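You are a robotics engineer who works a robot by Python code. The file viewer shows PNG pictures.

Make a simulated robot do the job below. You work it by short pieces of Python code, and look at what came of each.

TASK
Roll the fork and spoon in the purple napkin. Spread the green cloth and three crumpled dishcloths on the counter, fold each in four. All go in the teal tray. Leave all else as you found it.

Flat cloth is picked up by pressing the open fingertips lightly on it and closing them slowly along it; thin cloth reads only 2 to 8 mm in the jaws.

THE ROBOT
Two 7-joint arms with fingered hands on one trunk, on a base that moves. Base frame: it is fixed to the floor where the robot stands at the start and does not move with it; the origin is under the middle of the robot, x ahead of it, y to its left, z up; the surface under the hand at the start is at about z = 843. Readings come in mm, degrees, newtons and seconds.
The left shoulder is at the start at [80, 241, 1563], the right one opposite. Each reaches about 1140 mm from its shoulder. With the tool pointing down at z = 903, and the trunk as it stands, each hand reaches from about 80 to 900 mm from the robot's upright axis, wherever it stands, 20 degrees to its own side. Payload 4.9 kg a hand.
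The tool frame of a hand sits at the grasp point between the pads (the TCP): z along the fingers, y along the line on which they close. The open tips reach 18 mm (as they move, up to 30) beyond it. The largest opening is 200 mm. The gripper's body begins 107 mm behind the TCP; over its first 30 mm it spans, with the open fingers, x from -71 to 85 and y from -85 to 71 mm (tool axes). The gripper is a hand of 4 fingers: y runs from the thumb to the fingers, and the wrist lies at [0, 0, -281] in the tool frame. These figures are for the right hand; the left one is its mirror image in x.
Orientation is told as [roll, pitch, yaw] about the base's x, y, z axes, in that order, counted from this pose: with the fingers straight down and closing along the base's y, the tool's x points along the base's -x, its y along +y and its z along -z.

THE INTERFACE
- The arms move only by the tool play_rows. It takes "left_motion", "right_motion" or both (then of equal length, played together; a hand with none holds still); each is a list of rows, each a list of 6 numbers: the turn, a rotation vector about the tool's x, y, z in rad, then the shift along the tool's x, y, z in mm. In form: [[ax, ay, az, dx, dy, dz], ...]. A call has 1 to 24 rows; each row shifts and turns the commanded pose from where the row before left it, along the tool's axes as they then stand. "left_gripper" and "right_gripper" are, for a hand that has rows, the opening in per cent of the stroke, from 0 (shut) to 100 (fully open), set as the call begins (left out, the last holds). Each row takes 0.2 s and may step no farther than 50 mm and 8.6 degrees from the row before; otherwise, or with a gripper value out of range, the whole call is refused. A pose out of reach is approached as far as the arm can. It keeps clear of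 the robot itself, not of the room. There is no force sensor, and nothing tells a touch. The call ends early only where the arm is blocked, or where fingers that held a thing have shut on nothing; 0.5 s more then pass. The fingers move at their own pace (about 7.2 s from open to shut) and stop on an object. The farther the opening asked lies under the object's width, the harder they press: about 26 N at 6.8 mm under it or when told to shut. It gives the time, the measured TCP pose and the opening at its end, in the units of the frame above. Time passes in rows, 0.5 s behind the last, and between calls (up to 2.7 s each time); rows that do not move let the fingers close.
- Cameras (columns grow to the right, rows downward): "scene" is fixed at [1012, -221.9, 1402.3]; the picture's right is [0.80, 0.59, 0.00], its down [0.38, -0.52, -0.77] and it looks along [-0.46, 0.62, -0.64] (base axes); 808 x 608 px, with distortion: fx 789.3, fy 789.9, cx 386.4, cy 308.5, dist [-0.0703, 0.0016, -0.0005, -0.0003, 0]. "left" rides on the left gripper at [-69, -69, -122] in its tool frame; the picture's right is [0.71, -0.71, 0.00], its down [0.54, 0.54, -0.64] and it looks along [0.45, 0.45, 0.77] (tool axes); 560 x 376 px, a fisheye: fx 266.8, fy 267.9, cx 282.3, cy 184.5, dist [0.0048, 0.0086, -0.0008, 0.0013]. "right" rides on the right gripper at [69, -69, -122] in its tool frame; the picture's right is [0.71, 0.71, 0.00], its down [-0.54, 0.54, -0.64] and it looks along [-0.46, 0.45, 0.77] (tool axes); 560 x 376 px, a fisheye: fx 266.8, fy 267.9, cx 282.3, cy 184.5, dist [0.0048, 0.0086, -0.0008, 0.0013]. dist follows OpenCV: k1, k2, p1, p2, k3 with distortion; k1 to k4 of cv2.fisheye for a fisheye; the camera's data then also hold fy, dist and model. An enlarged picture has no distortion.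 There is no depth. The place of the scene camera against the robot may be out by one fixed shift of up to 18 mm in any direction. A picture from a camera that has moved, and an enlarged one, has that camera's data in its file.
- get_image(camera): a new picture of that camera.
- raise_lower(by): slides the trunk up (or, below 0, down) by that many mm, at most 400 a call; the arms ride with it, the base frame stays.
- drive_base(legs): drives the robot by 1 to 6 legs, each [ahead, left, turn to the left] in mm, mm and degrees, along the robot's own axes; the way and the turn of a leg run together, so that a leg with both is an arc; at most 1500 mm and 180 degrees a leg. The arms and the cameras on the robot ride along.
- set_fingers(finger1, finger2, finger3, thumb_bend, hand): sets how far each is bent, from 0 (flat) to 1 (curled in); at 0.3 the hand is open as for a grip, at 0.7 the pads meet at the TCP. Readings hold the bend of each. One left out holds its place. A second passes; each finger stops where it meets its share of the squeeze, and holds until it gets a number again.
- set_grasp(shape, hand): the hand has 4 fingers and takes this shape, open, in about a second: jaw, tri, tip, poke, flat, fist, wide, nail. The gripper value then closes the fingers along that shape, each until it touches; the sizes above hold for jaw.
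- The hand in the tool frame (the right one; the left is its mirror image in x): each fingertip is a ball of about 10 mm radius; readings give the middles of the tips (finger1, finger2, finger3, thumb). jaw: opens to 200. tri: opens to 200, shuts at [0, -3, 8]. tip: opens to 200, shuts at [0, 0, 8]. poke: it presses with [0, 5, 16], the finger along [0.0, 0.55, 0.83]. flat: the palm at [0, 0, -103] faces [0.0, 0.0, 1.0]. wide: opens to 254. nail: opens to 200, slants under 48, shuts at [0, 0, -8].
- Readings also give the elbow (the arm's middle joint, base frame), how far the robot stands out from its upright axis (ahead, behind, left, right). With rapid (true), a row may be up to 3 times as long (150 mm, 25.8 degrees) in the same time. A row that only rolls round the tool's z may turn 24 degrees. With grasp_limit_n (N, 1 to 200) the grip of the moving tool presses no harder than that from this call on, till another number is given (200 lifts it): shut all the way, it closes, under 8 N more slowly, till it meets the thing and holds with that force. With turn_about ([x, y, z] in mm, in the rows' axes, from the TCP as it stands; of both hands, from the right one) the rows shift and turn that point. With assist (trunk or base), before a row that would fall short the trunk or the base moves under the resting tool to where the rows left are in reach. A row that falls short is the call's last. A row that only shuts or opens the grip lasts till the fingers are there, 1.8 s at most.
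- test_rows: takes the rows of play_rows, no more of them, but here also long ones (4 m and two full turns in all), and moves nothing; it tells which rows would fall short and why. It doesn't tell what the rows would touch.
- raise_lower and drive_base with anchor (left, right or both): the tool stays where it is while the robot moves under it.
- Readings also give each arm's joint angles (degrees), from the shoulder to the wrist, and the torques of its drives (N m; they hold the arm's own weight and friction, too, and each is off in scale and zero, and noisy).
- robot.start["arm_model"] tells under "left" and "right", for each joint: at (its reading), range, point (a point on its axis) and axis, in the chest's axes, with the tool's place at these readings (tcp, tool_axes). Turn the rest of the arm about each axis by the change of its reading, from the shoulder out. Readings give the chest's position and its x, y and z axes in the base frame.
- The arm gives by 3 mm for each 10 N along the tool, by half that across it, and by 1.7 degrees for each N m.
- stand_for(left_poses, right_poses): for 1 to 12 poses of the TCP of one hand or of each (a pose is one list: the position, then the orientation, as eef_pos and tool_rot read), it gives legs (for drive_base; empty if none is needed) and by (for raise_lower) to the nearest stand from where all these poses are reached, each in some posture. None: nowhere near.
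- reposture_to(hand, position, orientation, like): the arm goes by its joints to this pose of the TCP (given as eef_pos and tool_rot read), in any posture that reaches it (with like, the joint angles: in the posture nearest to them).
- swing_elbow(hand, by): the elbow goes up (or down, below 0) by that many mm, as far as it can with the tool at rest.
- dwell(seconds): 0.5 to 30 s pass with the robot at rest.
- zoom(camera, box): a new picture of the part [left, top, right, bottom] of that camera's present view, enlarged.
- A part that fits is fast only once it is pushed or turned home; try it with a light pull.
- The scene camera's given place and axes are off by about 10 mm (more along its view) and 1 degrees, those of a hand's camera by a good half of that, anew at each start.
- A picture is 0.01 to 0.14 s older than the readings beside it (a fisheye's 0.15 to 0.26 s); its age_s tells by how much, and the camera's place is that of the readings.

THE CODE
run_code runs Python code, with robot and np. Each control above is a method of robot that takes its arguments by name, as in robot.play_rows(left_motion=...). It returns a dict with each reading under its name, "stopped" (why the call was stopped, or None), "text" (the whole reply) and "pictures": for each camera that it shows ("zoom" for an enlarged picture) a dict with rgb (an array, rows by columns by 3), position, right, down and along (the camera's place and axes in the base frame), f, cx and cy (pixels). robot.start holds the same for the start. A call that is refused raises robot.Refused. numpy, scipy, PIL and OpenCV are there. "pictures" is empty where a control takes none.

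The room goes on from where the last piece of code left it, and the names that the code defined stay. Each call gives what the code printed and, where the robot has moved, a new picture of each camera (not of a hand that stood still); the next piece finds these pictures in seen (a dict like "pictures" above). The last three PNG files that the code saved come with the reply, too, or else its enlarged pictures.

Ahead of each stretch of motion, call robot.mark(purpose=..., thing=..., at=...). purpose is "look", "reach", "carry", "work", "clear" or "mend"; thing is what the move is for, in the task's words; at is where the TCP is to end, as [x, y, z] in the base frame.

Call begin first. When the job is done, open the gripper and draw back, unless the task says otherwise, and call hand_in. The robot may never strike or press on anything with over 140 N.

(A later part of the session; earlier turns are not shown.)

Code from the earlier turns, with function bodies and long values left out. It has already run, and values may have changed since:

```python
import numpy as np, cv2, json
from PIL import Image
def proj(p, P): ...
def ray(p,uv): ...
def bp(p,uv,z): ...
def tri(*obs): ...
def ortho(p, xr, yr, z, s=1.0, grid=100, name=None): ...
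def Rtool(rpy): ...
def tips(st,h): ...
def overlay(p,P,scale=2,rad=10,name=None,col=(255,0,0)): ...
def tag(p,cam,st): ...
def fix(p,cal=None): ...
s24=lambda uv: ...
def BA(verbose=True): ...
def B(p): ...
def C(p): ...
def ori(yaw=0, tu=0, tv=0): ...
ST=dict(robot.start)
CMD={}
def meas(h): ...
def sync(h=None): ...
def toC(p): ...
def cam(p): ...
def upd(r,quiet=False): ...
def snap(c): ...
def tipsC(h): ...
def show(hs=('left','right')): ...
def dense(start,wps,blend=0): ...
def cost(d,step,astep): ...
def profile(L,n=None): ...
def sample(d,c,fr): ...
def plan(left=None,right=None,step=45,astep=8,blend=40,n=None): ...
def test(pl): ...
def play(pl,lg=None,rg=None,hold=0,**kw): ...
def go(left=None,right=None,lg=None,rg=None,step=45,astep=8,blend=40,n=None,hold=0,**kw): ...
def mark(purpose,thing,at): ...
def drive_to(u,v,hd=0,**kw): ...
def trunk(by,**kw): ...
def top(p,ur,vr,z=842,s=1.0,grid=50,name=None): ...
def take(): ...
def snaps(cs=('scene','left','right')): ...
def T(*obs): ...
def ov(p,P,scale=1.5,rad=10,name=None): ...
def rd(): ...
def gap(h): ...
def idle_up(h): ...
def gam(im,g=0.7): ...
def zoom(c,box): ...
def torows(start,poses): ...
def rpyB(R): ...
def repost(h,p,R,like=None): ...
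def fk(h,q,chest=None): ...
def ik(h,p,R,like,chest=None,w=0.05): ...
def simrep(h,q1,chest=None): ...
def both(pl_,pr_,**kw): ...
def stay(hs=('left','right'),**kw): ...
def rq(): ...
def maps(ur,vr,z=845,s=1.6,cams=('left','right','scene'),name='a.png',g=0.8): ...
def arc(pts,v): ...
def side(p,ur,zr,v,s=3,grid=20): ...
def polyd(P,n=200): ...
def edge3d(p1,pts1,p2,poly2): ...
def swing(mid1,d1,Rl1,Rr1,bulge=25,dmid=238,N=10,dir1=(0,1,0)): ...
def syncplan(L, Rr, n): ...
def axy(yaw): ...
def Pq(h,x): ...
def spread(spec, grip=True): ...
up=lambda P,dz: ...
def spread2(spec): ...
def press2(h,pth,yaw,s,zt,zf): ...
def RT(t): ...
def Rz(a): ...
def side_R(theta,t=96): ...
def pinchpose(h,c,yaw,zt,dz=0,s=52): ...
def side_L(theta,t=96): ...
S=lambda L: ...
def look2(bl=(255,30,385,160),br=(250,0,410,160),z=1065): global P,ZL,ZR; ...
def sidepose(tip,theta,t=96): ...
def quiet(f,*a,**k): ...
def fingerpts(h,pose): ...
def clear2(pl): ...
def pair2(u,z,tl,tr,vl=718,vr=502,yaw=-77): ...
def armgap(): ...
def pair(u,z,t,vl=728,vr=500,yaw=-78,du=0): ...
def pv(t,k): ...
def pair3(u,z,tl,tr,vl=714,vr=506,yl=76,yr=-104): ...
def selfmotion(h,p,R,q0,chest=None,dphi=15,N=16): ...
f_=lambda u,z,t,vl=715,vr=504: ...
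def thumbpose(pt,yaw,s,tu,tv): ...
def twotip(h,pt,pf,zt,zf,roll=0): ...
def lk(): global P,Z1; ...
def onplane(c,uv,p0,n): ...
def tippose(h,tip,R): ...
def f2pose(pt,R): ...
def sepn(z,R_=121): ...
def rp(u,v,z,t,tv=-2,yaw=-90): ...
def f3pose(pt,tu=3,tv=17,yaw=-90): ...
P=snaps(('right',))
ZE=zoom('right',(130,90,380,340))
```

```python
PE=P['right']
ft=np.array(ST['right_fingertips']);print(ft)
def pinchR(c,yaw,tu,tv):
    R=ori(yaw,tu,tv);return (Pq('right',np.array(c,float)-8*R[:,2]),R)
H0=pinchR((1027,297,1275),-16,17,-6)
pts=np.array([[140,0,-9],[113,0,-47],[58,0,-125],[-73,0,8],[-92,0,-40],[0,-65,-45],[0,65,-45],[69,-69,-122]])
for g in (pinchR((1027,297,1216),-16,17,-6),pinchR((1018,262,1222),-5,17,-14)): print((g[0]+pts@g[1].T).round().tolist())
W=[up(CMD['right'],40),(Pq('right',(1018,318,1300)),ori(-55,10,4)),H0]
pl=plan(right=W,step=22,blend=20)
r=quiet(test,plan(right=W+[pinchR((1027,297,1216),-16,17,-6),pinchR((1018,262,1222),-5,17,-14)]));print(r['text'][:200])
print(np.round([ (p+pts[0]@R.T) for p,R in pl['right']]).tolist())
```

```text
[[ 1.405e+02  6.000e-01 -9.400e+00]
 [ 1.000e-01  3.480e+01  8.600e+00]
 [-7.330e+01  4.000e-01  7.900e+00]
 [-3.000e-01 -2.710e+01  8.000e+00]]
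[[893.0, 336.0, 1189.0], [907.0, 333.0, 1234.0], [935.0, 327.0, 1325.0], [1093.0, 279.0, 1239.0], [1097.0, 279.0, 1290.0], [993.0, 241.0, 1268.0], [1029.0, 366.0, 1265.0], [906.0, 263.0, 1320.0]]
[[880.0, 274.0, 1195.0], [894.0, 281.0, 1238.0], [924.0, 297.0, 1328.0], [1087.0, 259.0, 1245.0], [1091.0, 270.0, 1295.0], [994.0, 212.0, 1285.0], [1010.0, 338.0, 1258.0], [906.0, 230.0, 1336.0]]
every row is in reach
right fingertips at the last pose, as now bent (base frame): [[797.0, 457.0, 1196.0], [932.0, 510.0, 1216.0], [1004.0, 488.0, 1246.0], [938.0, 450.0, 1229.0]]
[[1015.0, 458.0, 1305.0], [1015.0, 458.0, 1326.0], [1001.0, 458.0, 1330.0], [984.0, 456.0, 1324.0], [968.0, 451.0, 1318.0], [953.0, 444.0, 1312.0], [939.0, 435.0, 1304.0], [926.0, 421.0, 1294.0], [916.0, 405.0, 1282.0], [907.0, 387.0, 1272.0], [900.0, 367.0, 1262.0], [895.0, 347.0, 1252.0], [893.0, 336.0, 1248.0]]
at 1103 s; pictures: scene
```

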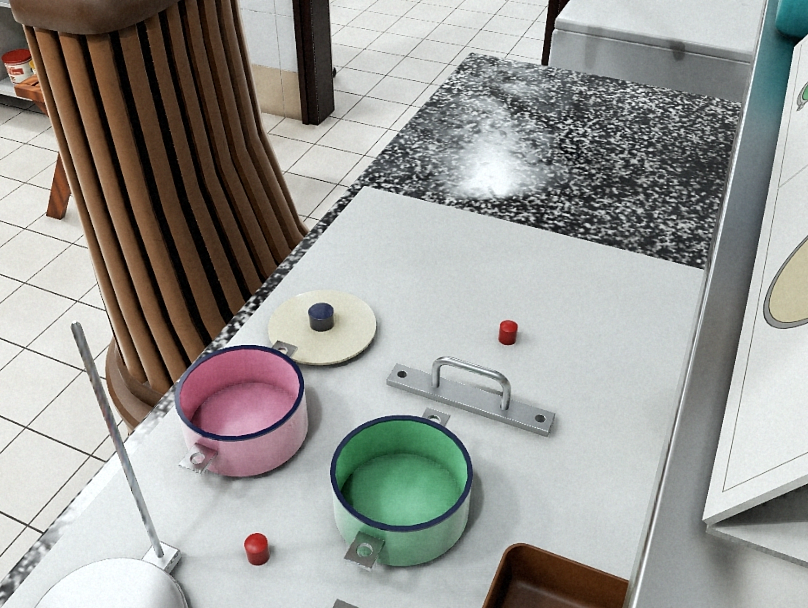

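```python
mark('mend','orange dishcloth',H0[0]);play(pl,hold=1)
show();print(tipsC('right').round())
P=snaps(('right',))
ZF=zoom('right',(180,20,380,220));Image.fromarray(gam(ZF['rgb'],0.7)).resize((840,840)).save('a.png')
Image.fromarray(gam(np.hstack([top(P['right'],(960,1150),(220,400),1205,4,grid=20),top(P['right'],(960,1150),(220,400),1222,4,grid=20)]),0.8)).save('b.png')
Image.fromarray(gam(P['right']['rgb'],0.8)).resize((1120,752)).save('c.png')
```

```text
left tcp [691.7 867.8 961. ] err [-0.3 -2.9  0.6] 0.3 w 132.5 fingers q [-41.5, 5.9, 73.5, 90.3, 16.3, -105.0, 60.7] elbow [ 336.  770. 1244.]
right tcp [1022.8  297.9 1284.3] err [-1.3 -0.7  1.4] 0.2 w 129.5 fingers q [40.2, 80.1, -96.0, 87.7, 62.9, -77.2, -22.3] elbow [ 634.   46. 1607.]
t 1105.7 base [188. 535.] 0.6 chest z 1687.9
[[ 892.  336. 1250.]
 [1035.  330. 1275.]
 [1092.  279. 1300.]
 [1018.  271. 1277.]]
at 1106 s; pictures: scene, right, a.png, b.png, c.png
```

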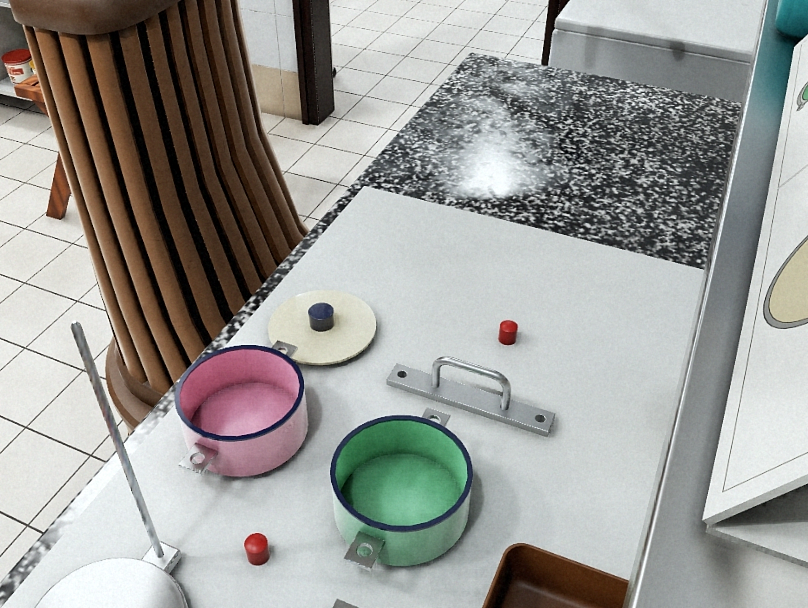

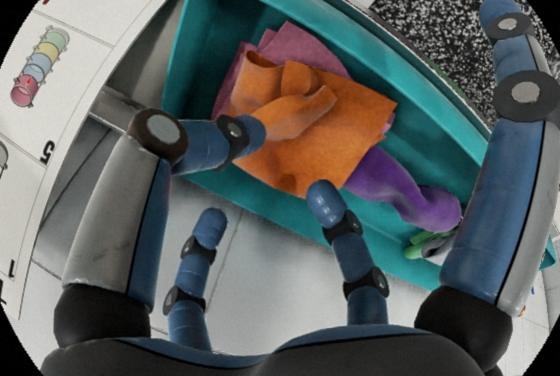

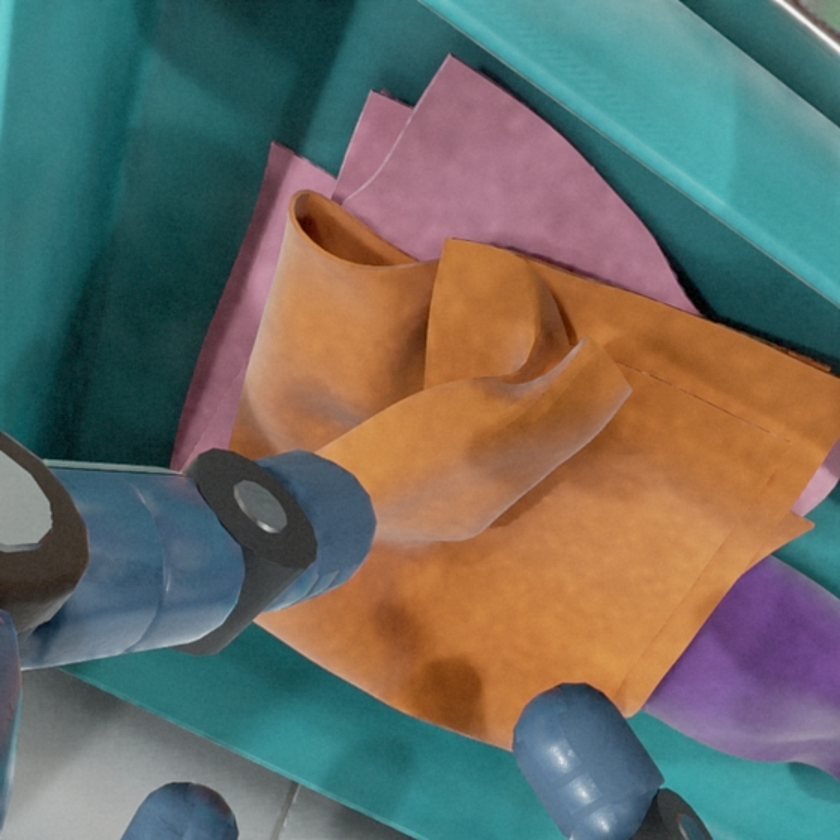

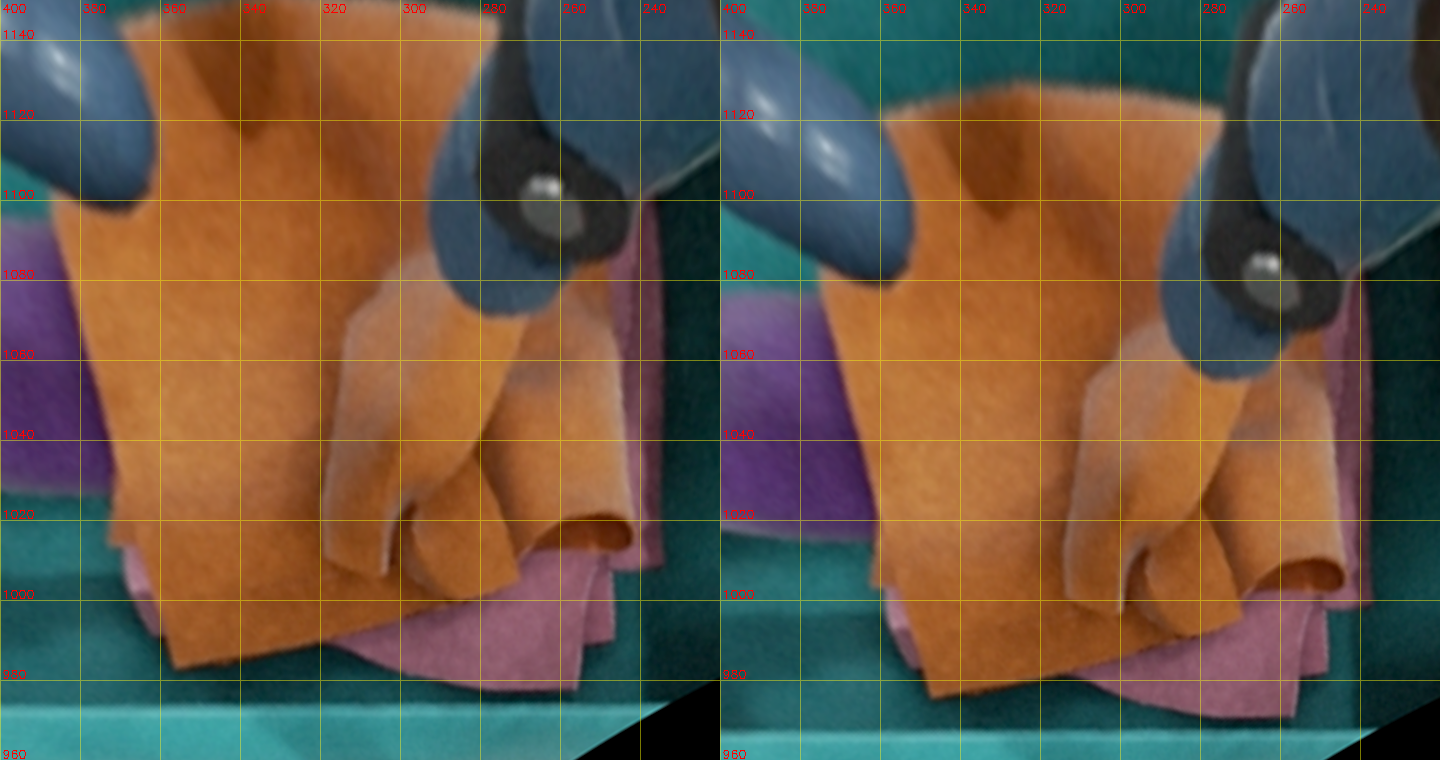

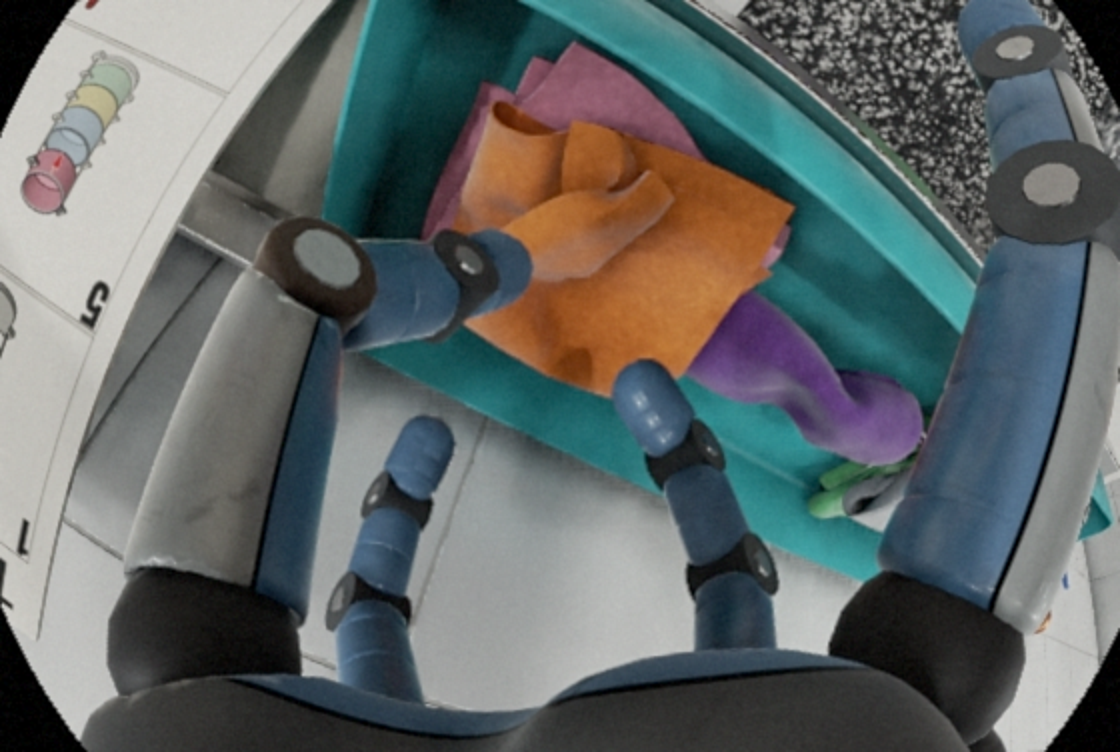

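```python
H1=pinchR((1035,298,1216),-18,17,-6)
mark('mend','orange dishcloth',H1[0])
go(right=[up(H1,25),H1],step=14,blend=10)
print(tipsC('right').round())
upd(robot.set_fingers(finger2=0.72,thumb_bend=0.72,hand='right'))
print(gap('right'),ST['right_bend'],tipsC('right').round())
P=snaps(('right',))
ZF=zoom('right',(180,20,400,240));Image.fromarray(gam(ZF['rgb'],0.7)).resize((840,840)).save('a.png')
```

```text
[[ 901.  341. 1191.]
 [1044.  331. 1217.]
 [1100.  277. 1241.]
 [1025.  272. 1218.]]
32.9 [0.0, 0.64, 0.45, 0.69] [[ 901.  341. 1191.]
 [1041.  322. 1217.]
 [1100.  278. 1241.]
 [1030.  291. 1220.]]
at 1109 s; pictures: scene, right, a.png
```

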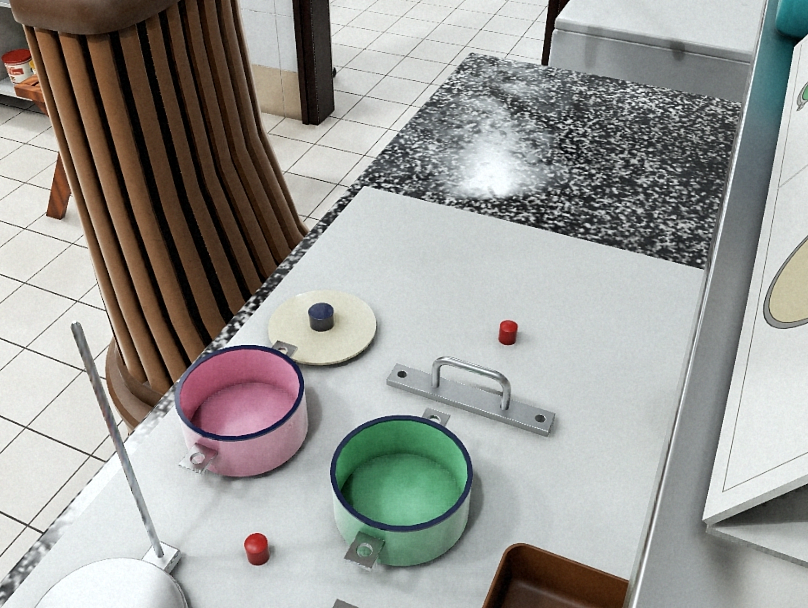

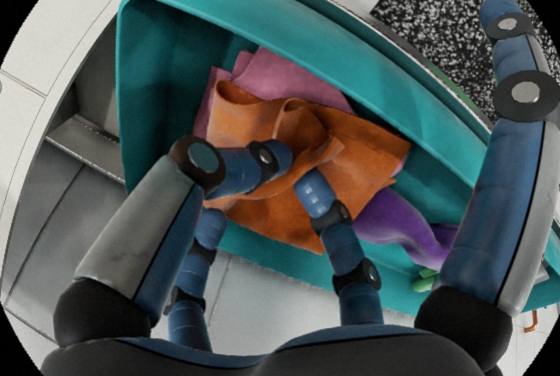

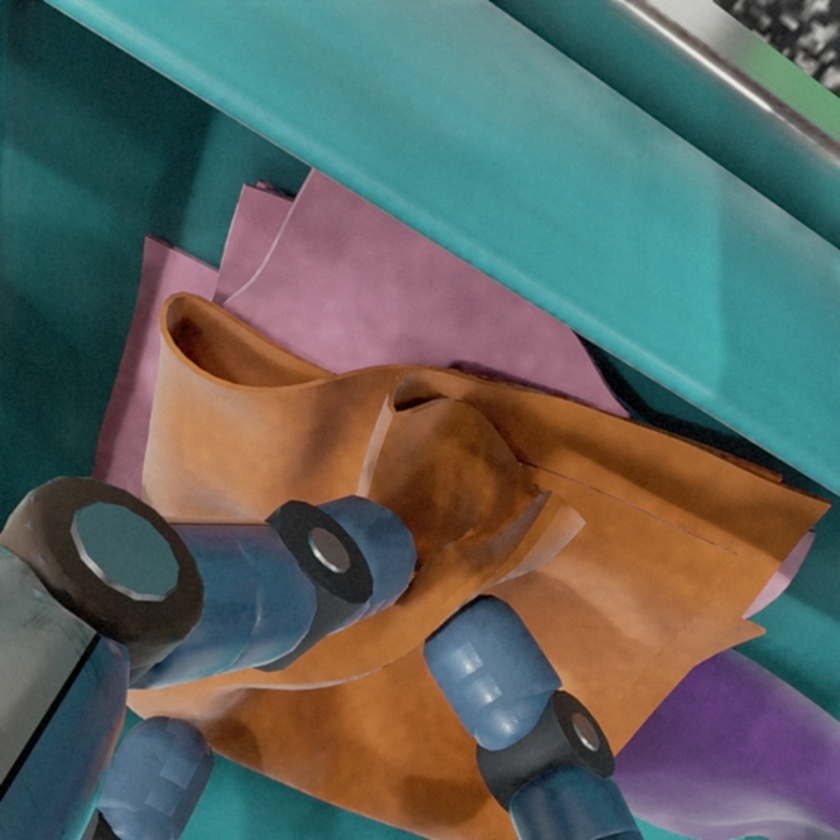

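```python
upd(robot.dwell(seconds=0.6));print(gap('right'),ST['right_bend'])
H2=pinchR((1029,272,1222),-8,17,-12)
mark('mend','orange dishcloth',H2[0])
go(right=[pinchR((1032,287,1222),-14,17,-8),H2],step=6,blend=10)
print(gap('right'),ST['right_bend'],tipsC('right').round())
P=snaps(('right',))
ZF=zoom('right',(180,20,420,260));Image.fromarray(gam(ZF['rgb'],0.7)).resize((840,840)).save('a.png')
Image.fromarray(gam(top(P['right'],(960,1150),(220,400),1205,4,grid=20),0.8)).save('b.png')
```

```text
21.1 [0.0, 0.68, 0.45, 0.71]
21.1 [0.0, 0.68, 0.45, 0.71] [[ 890.  292. 1195.]
 [1030.  285. 1220.]
 [1096.  265. 1247.]
 [1025.  266. 1227.]]
at 1112 s; pictures: scene, right, a.png, b.png
```

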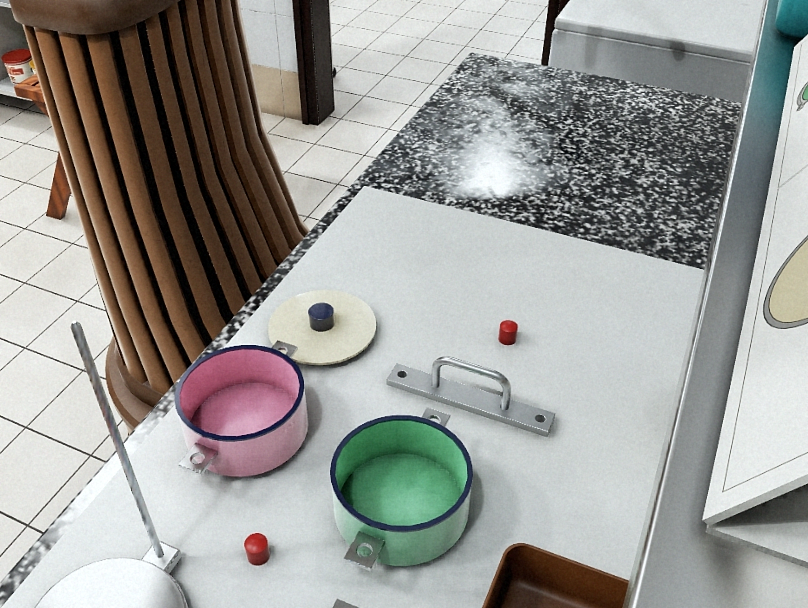

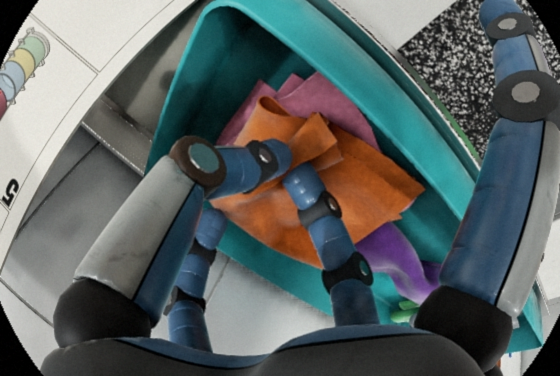

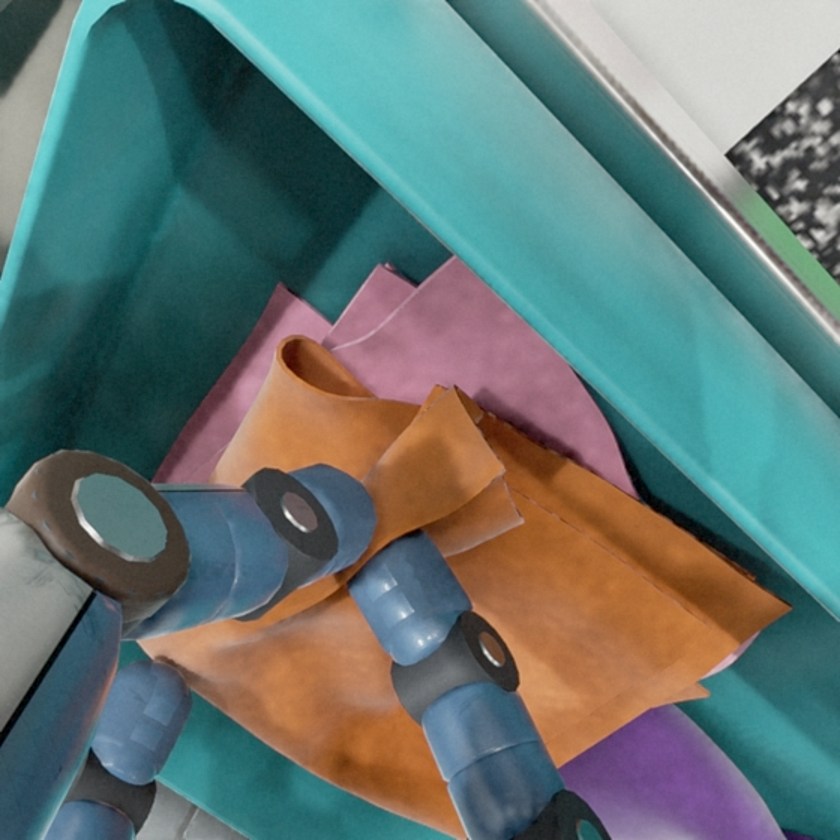

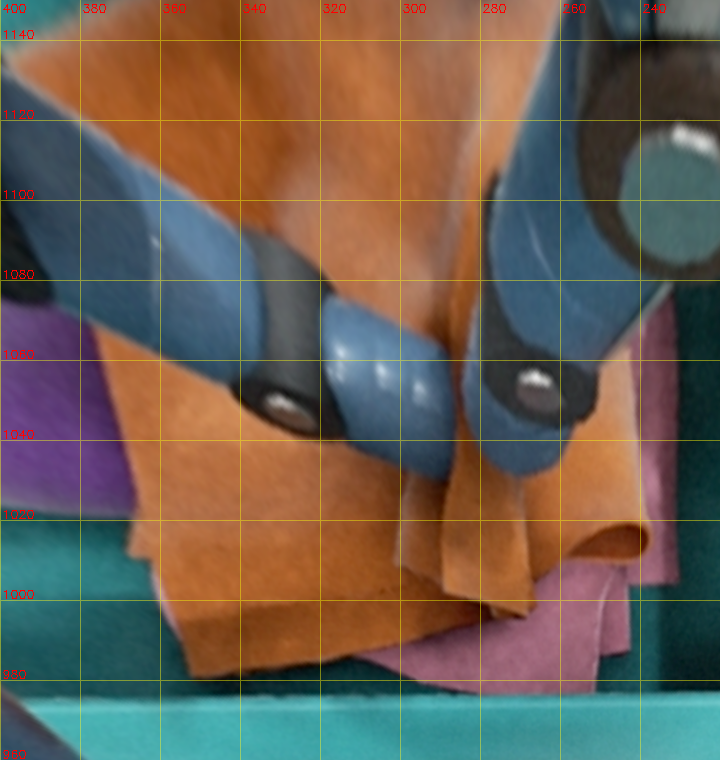

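```python
H3=pinchR((1026,256,1222),-2,17,-20)
print((H3[0]+pts@H3[1].T).round().tolist())
mark('mend','orange dishcloth',H3[0])
go(right=[H3],n=5)
print(gap('right'),ST['right_bend'],tipsC('right').round())
P=snaps(('right',))
ZF=zoom('right',(180,20,420,260));Image.fromarray(gam(ZF['rgb'],0.7)).resize((840,840)).save('a.png')
Image.fromarray(gam(top(P['right'],(960,1150),(220,400),1205,4,grid=20),0.8)).save('b.png')
```

```text
[[887.0, 260.0, 1196.0], [902.0, 273.0, 1238.0], [932.0, 301.0, 1324.0], [1095.0, 258.0, 1244.0], [1100.0, 275.0, 1293.0], [1005.0, 213.0, 1291.0], [1016.0, 336.0, 1249.0], [917.0, 234.0, 1341.0]]
21.1 [0.0, 0.69, 0.45, 0.71] [[ 885.  260. 1197.]
 [1025.  269. 1218.]
 [1094.  259. 1246.]
 [1022.  250. 1228.]]
at 1113 s; pictures: scene, right, a.png, b.png
```

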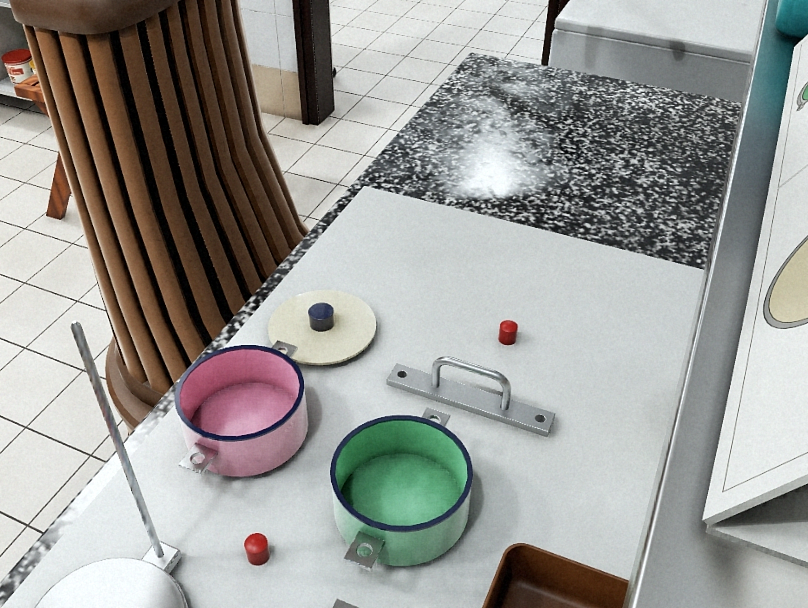

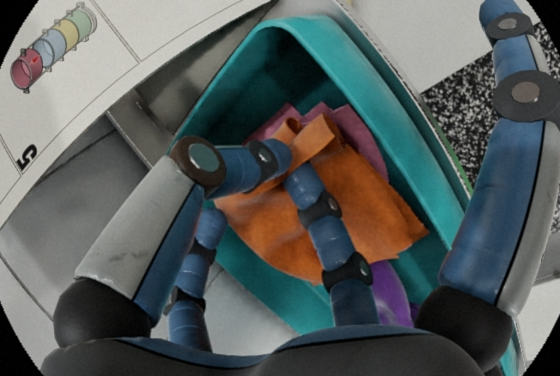

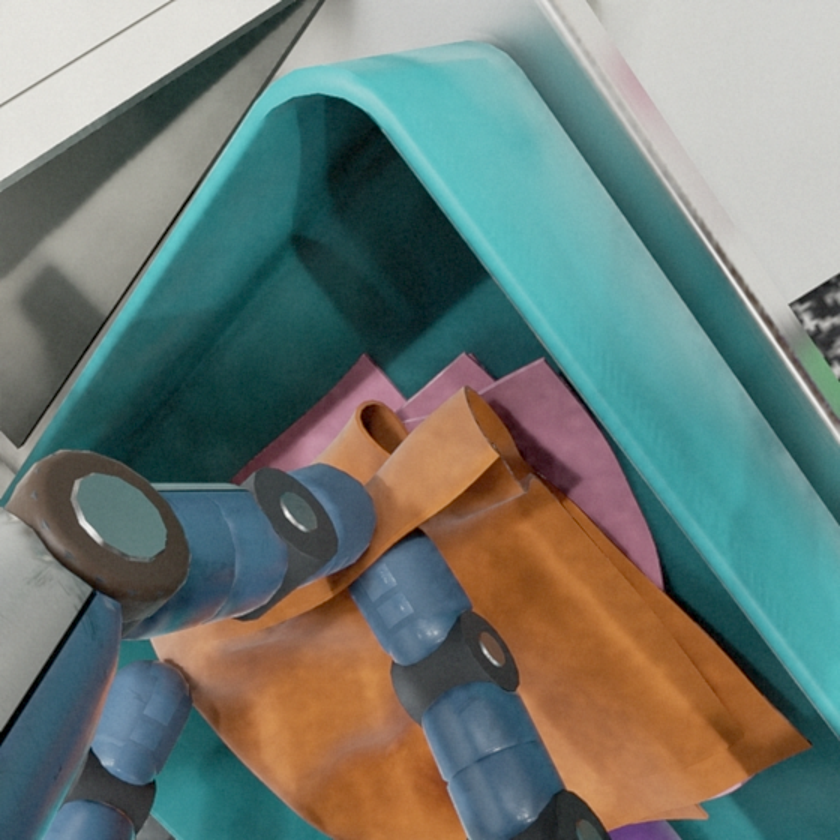

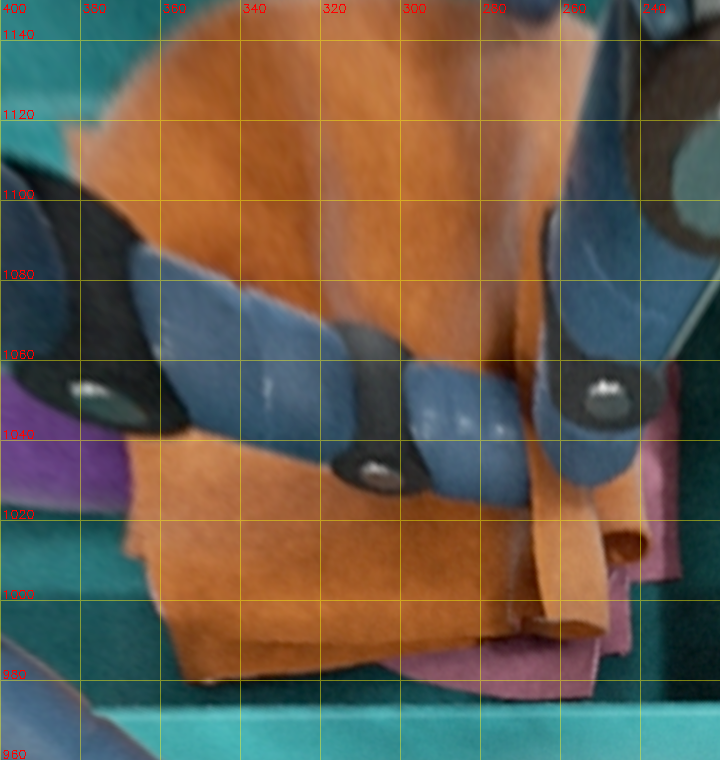

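```python
mark('clear','orange dishcloth',(1020,300,1300))
upd(robot.set_fingers(finger2=0.655,thumb_bend=0.67,hand='right'))
print(gap('right'),tipsC('right').round())
go(right=[up(H3,35),pinchR((1022,295,1292),-12,17,-12)],step=14,blend=20,hold=1)
print(gap('right'),tipsC('right').round())
P=snaps(('right',))
ZF=zoom('right',(180,10,420,250));Image.fromarray(gam(ZF['rgb'],0.7)).resize((840,840)).save('a.png')
Image.fromarray(gam(top(P['right'],(960,1150),(220,400),1205,4,grid=20),0.8)).save('b.png')
```

```text
38.2 [[ 885.  260. 1197.]
 [1026.  277. 1217.]
 [1094.  258. 1246.]
 [1022.  240. 1229.]]
40.2 [[ 884.  324. 1265.]
 [1025.  317. 1290.]
 [1088.  283. 1318.]
 [1015.  279. 1296.]]
at 1116 s; pictures: scene, right, a.png, b.png
```

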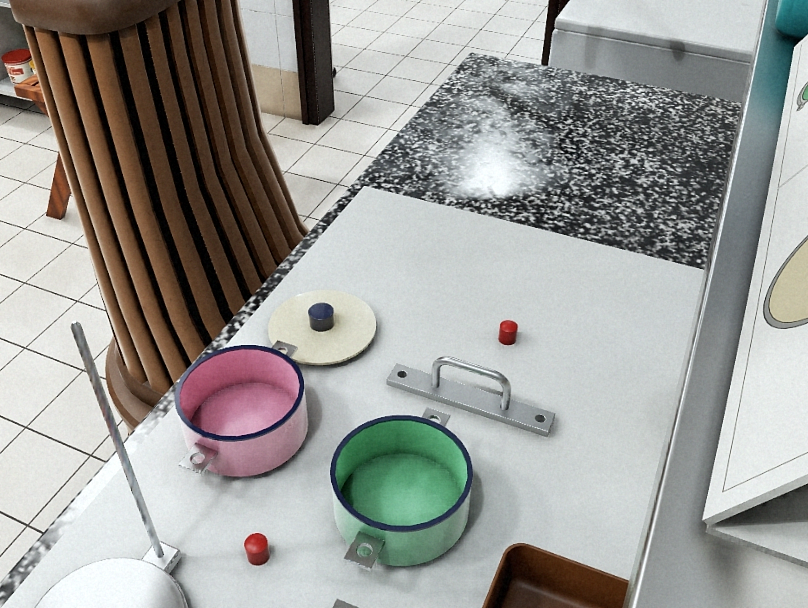

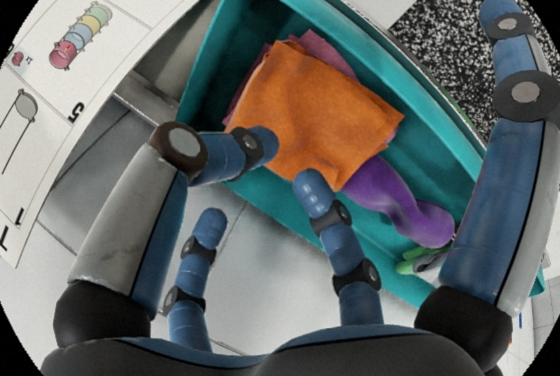

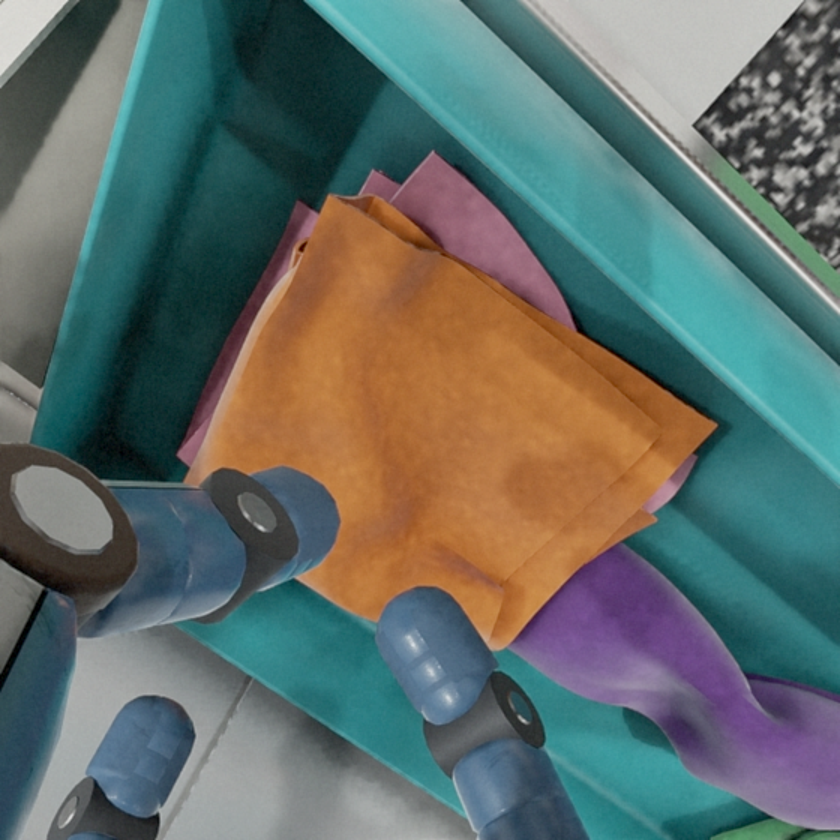

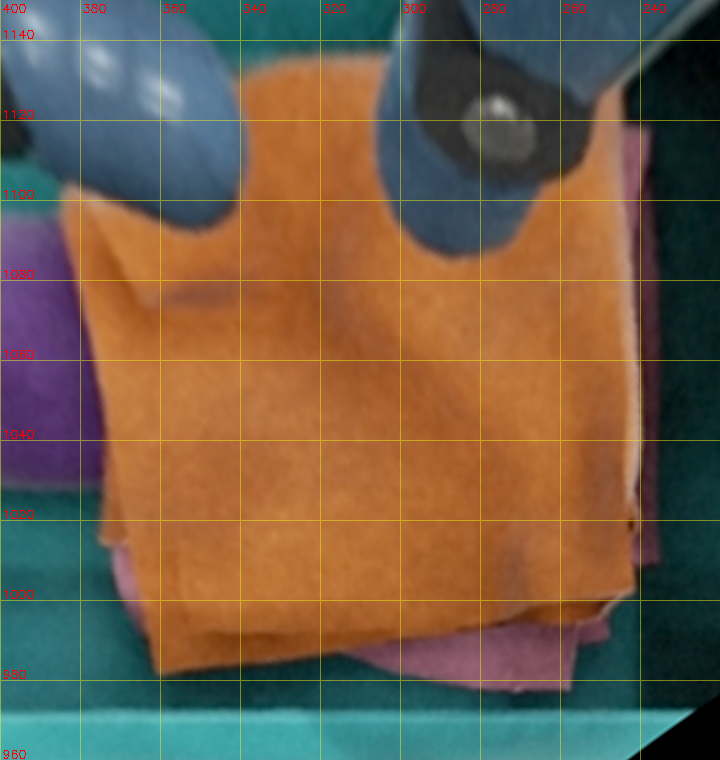

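```python
W=[(Pq('right',(985,350,1350)),ori(-35,20,-5)),(Pq('right',(900,420,1375)),ori(-45,26,0))]
pl=plan(right=W,step=30,blend=40)
r=quiet(test,pl);print(r['text'][:200])
if 'short' not in r['text']:
    mark('clear','orange dishcloth',W[-1][0]);play(pl,hold=1);show()
    P=snaps(('right',))
    Image.fromarray(gam(P['right']['rgb'],0.8)).resize((1120,752)).save('a.png')
    Image.fromarray(gam(top(P['right'],(930,1190),(170,740),1205,2.4,grid=20),0.8)).save('b.png')
```

```text
every row is in reach
right fingertips at the last pose, as now bent (base frame): [[672.0, 682.0, 1342.0], [800.0, 625.0, 1376.0], [845.0, 565.0, 1392.0], [781.0, 591.0, 1364.0]]
left tcp [691.8 868.  960.9] err [-0.2 -2.7  0.5] 0.4 w 132.5 fingers q [-41.4, 6.0, 73.4, 90.2, 16.1, -105.0, 60.6] elbow [ 337.  769. 1244.]
right tcp [ 898.   420.3 1377.2] err [-1.5 -0.5  1.9] 0.1 w 128.0 fingers q [42.4, 77.4, -88.9, 117.6, 54.1, -89.4, 28.4] elbow [ 622.   34. 1591.]
t 1118.3 base [188. 535.] 0.6 chest z 1687.6
at 1118 s; pictures: scene, right, a.png, b.png
```

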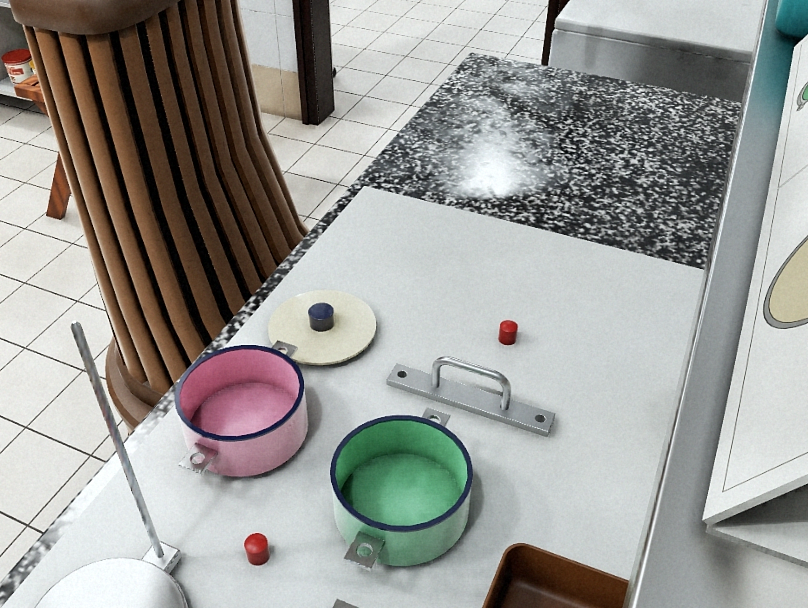

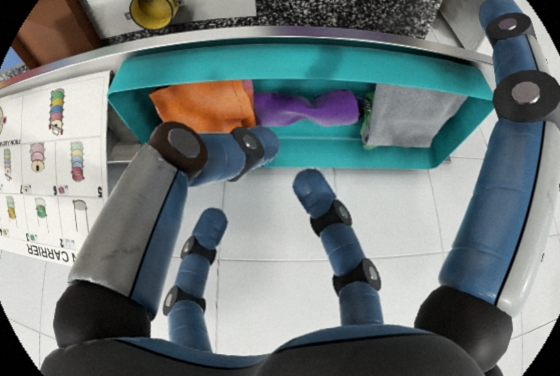

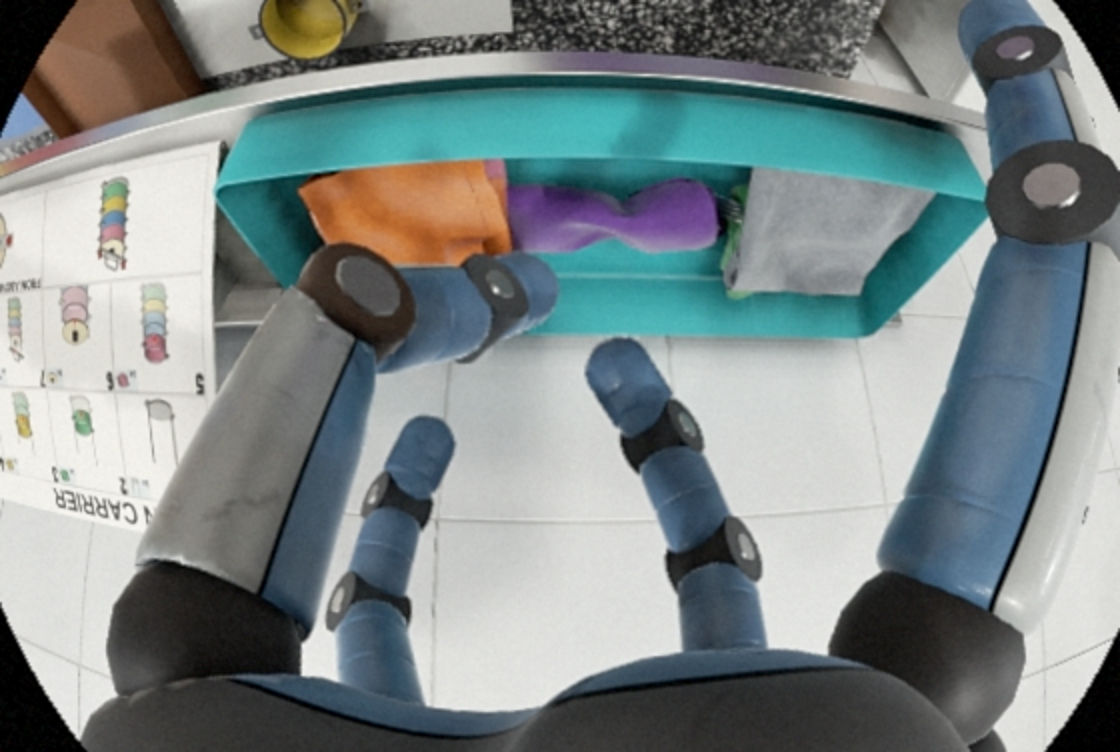

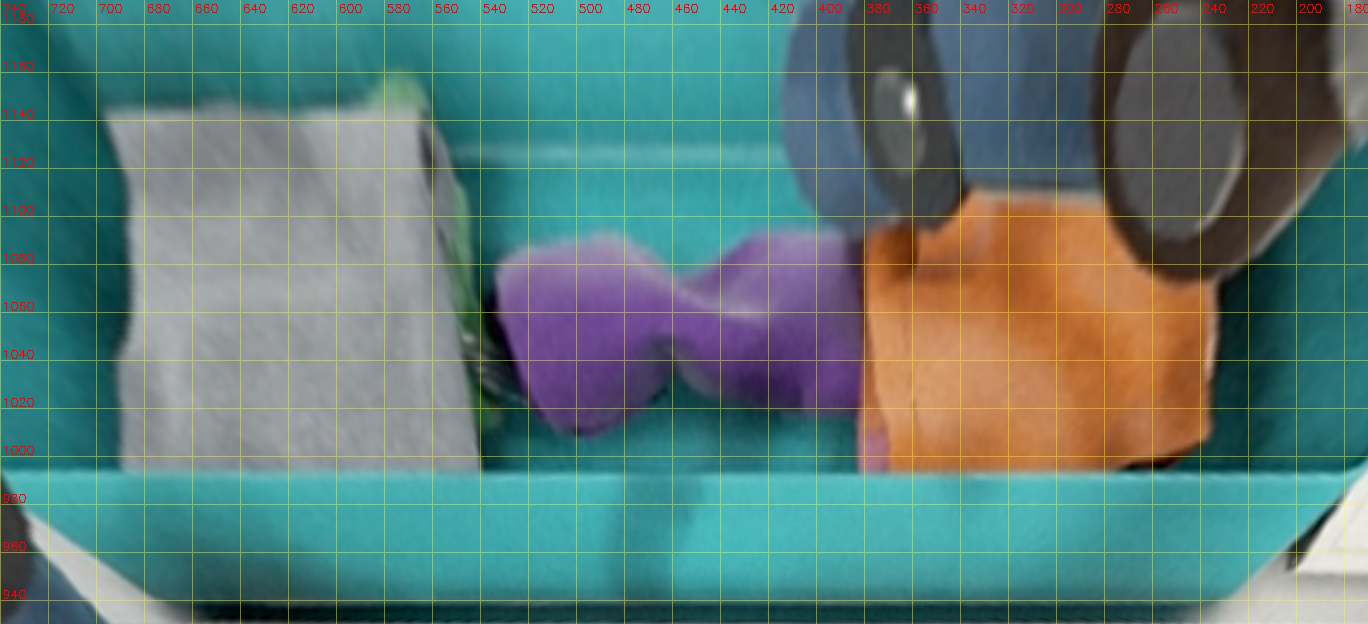

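```python
Za=zoom('right',(240,50,400,170));Image.fromarray(gam(Za['rgb'],0.7)).resize((840,840)).save('a.png')
Zb=zoom('right',(340,50,490,170));Image.fromarray(gam(Zb['rgb'],0.7)).resize((840,840)).save('b.png')
Zc=zoom('right',(130,50,280,170));Image.fromarray(gam(Zc['rgb'],0.7)).resize((840,840)).save('c.png')
```

```text
at 1118 s; pictures: a.png, b.png, c.png
```

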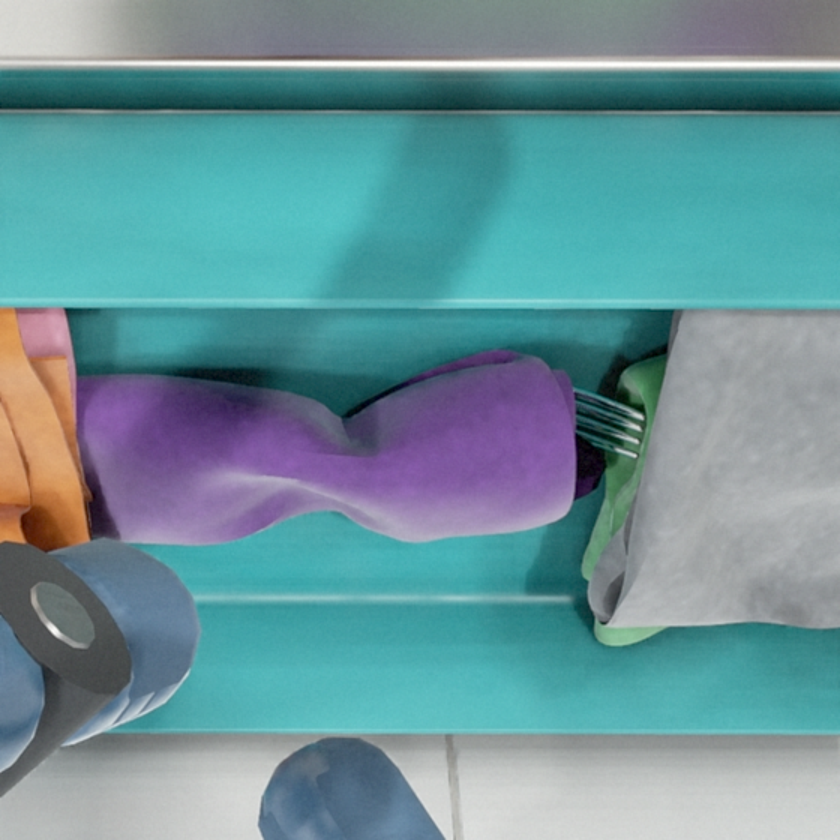

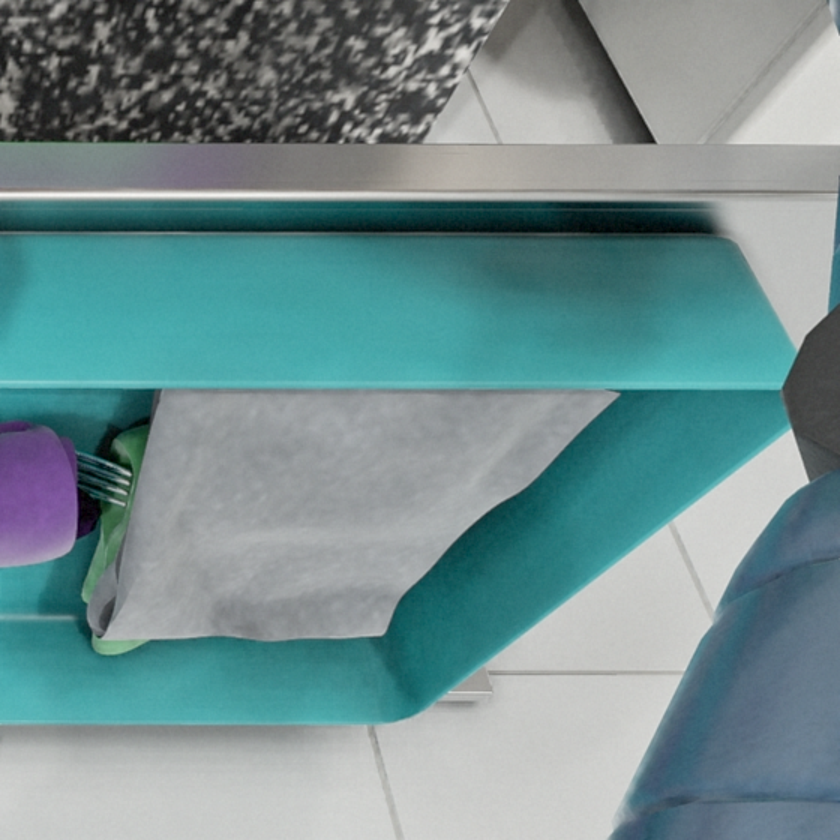

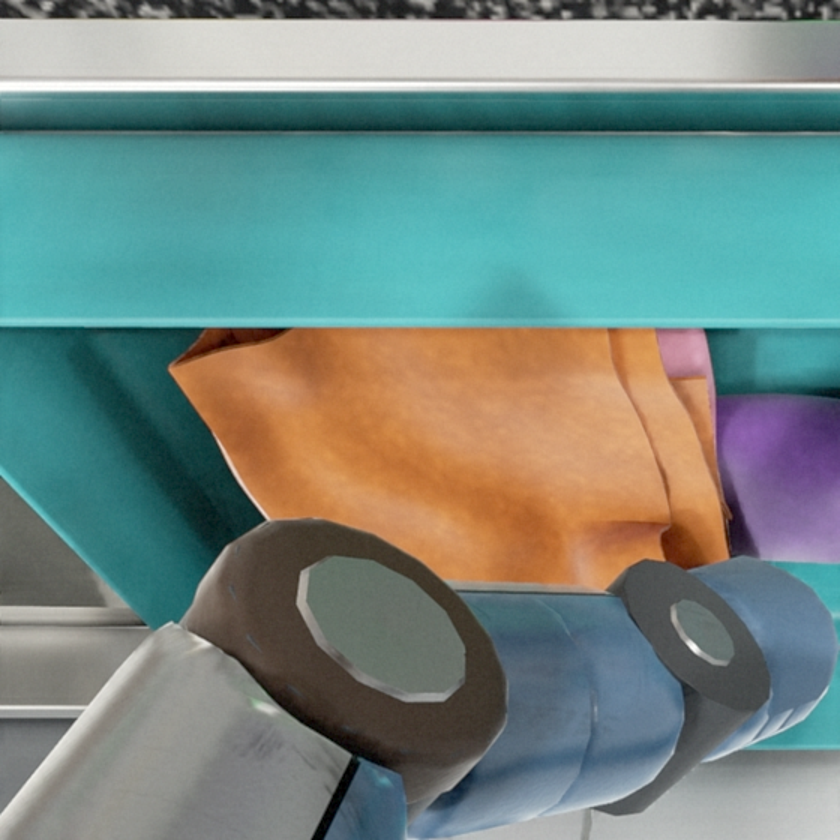

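```python
WR=[(Pq('right',(770,390,1320)),ori(-40,24,0)),(Pq('right',(640,320,1130)),ori(-20,12,0))]
WL=[(Pq('left',(630,830,1100)),ori(0,12,0))]
pl=plan(left=WL,right=WR,step=24,blend=60)
r=quiet(test,pl);print(len(pl['left']),r['text'][:200])
if 'short' not in r['text']:
    mark('clear','teal tray',WR[-1][0]);play(pl,lg=100,rg=100)
    show();print(ST['left_width'],ST['right_width'])
```

```text
17 every row is in reach
left fingertips at the last pose, as now bent (base frame): [[573.0, 976.0, 1145.0], [437.0, 954.0, 1092.0], [302.0, 916.0, 1082.0], [440.0, 938.0, 1092.0]]
right fingertips at t
left tcp [ 630.5  828.9 1100.6] err [-1.5 -1.8  0.2] 0.1 w 199.5 tip q [-49.0, -25.7, 43.0, 130.3, 15.1, -98.2, 104.2] elbow [ 177.  920. 1272.]
right tcp [ 638.2  320.7 1130.8] err [-1.3 -0.1  0.5] 0.2 w 198.0 tip q [64.1, 72.1, -129.1, 133.4, 36.8, -75.5, 14.1] elbow [ 484.  -64. 1526.]
t 1122.7 base [188. 535.] 0.6 chest z 1688.0
199.5 198.0
at 1123 s; pictures: scene, right, left
```

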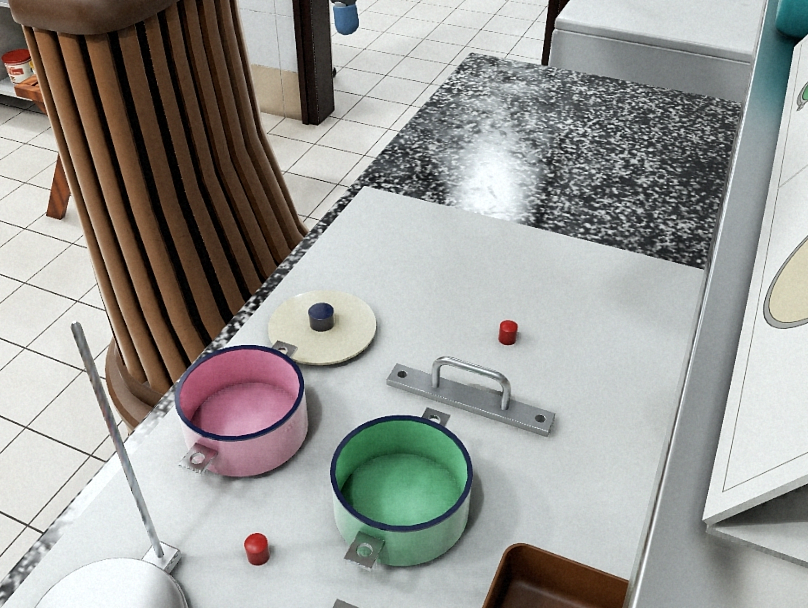

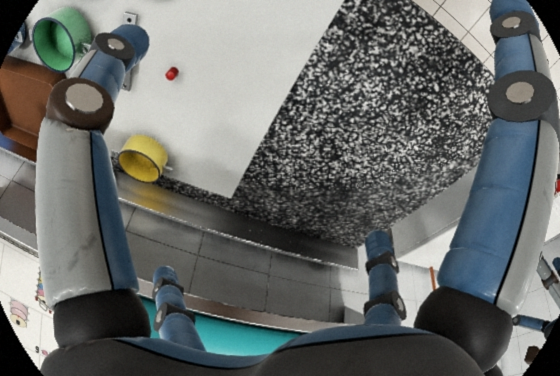

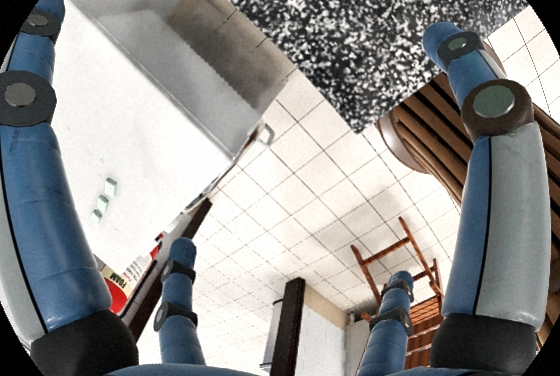

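Request:
hand_in()

```text
Handed in.
```

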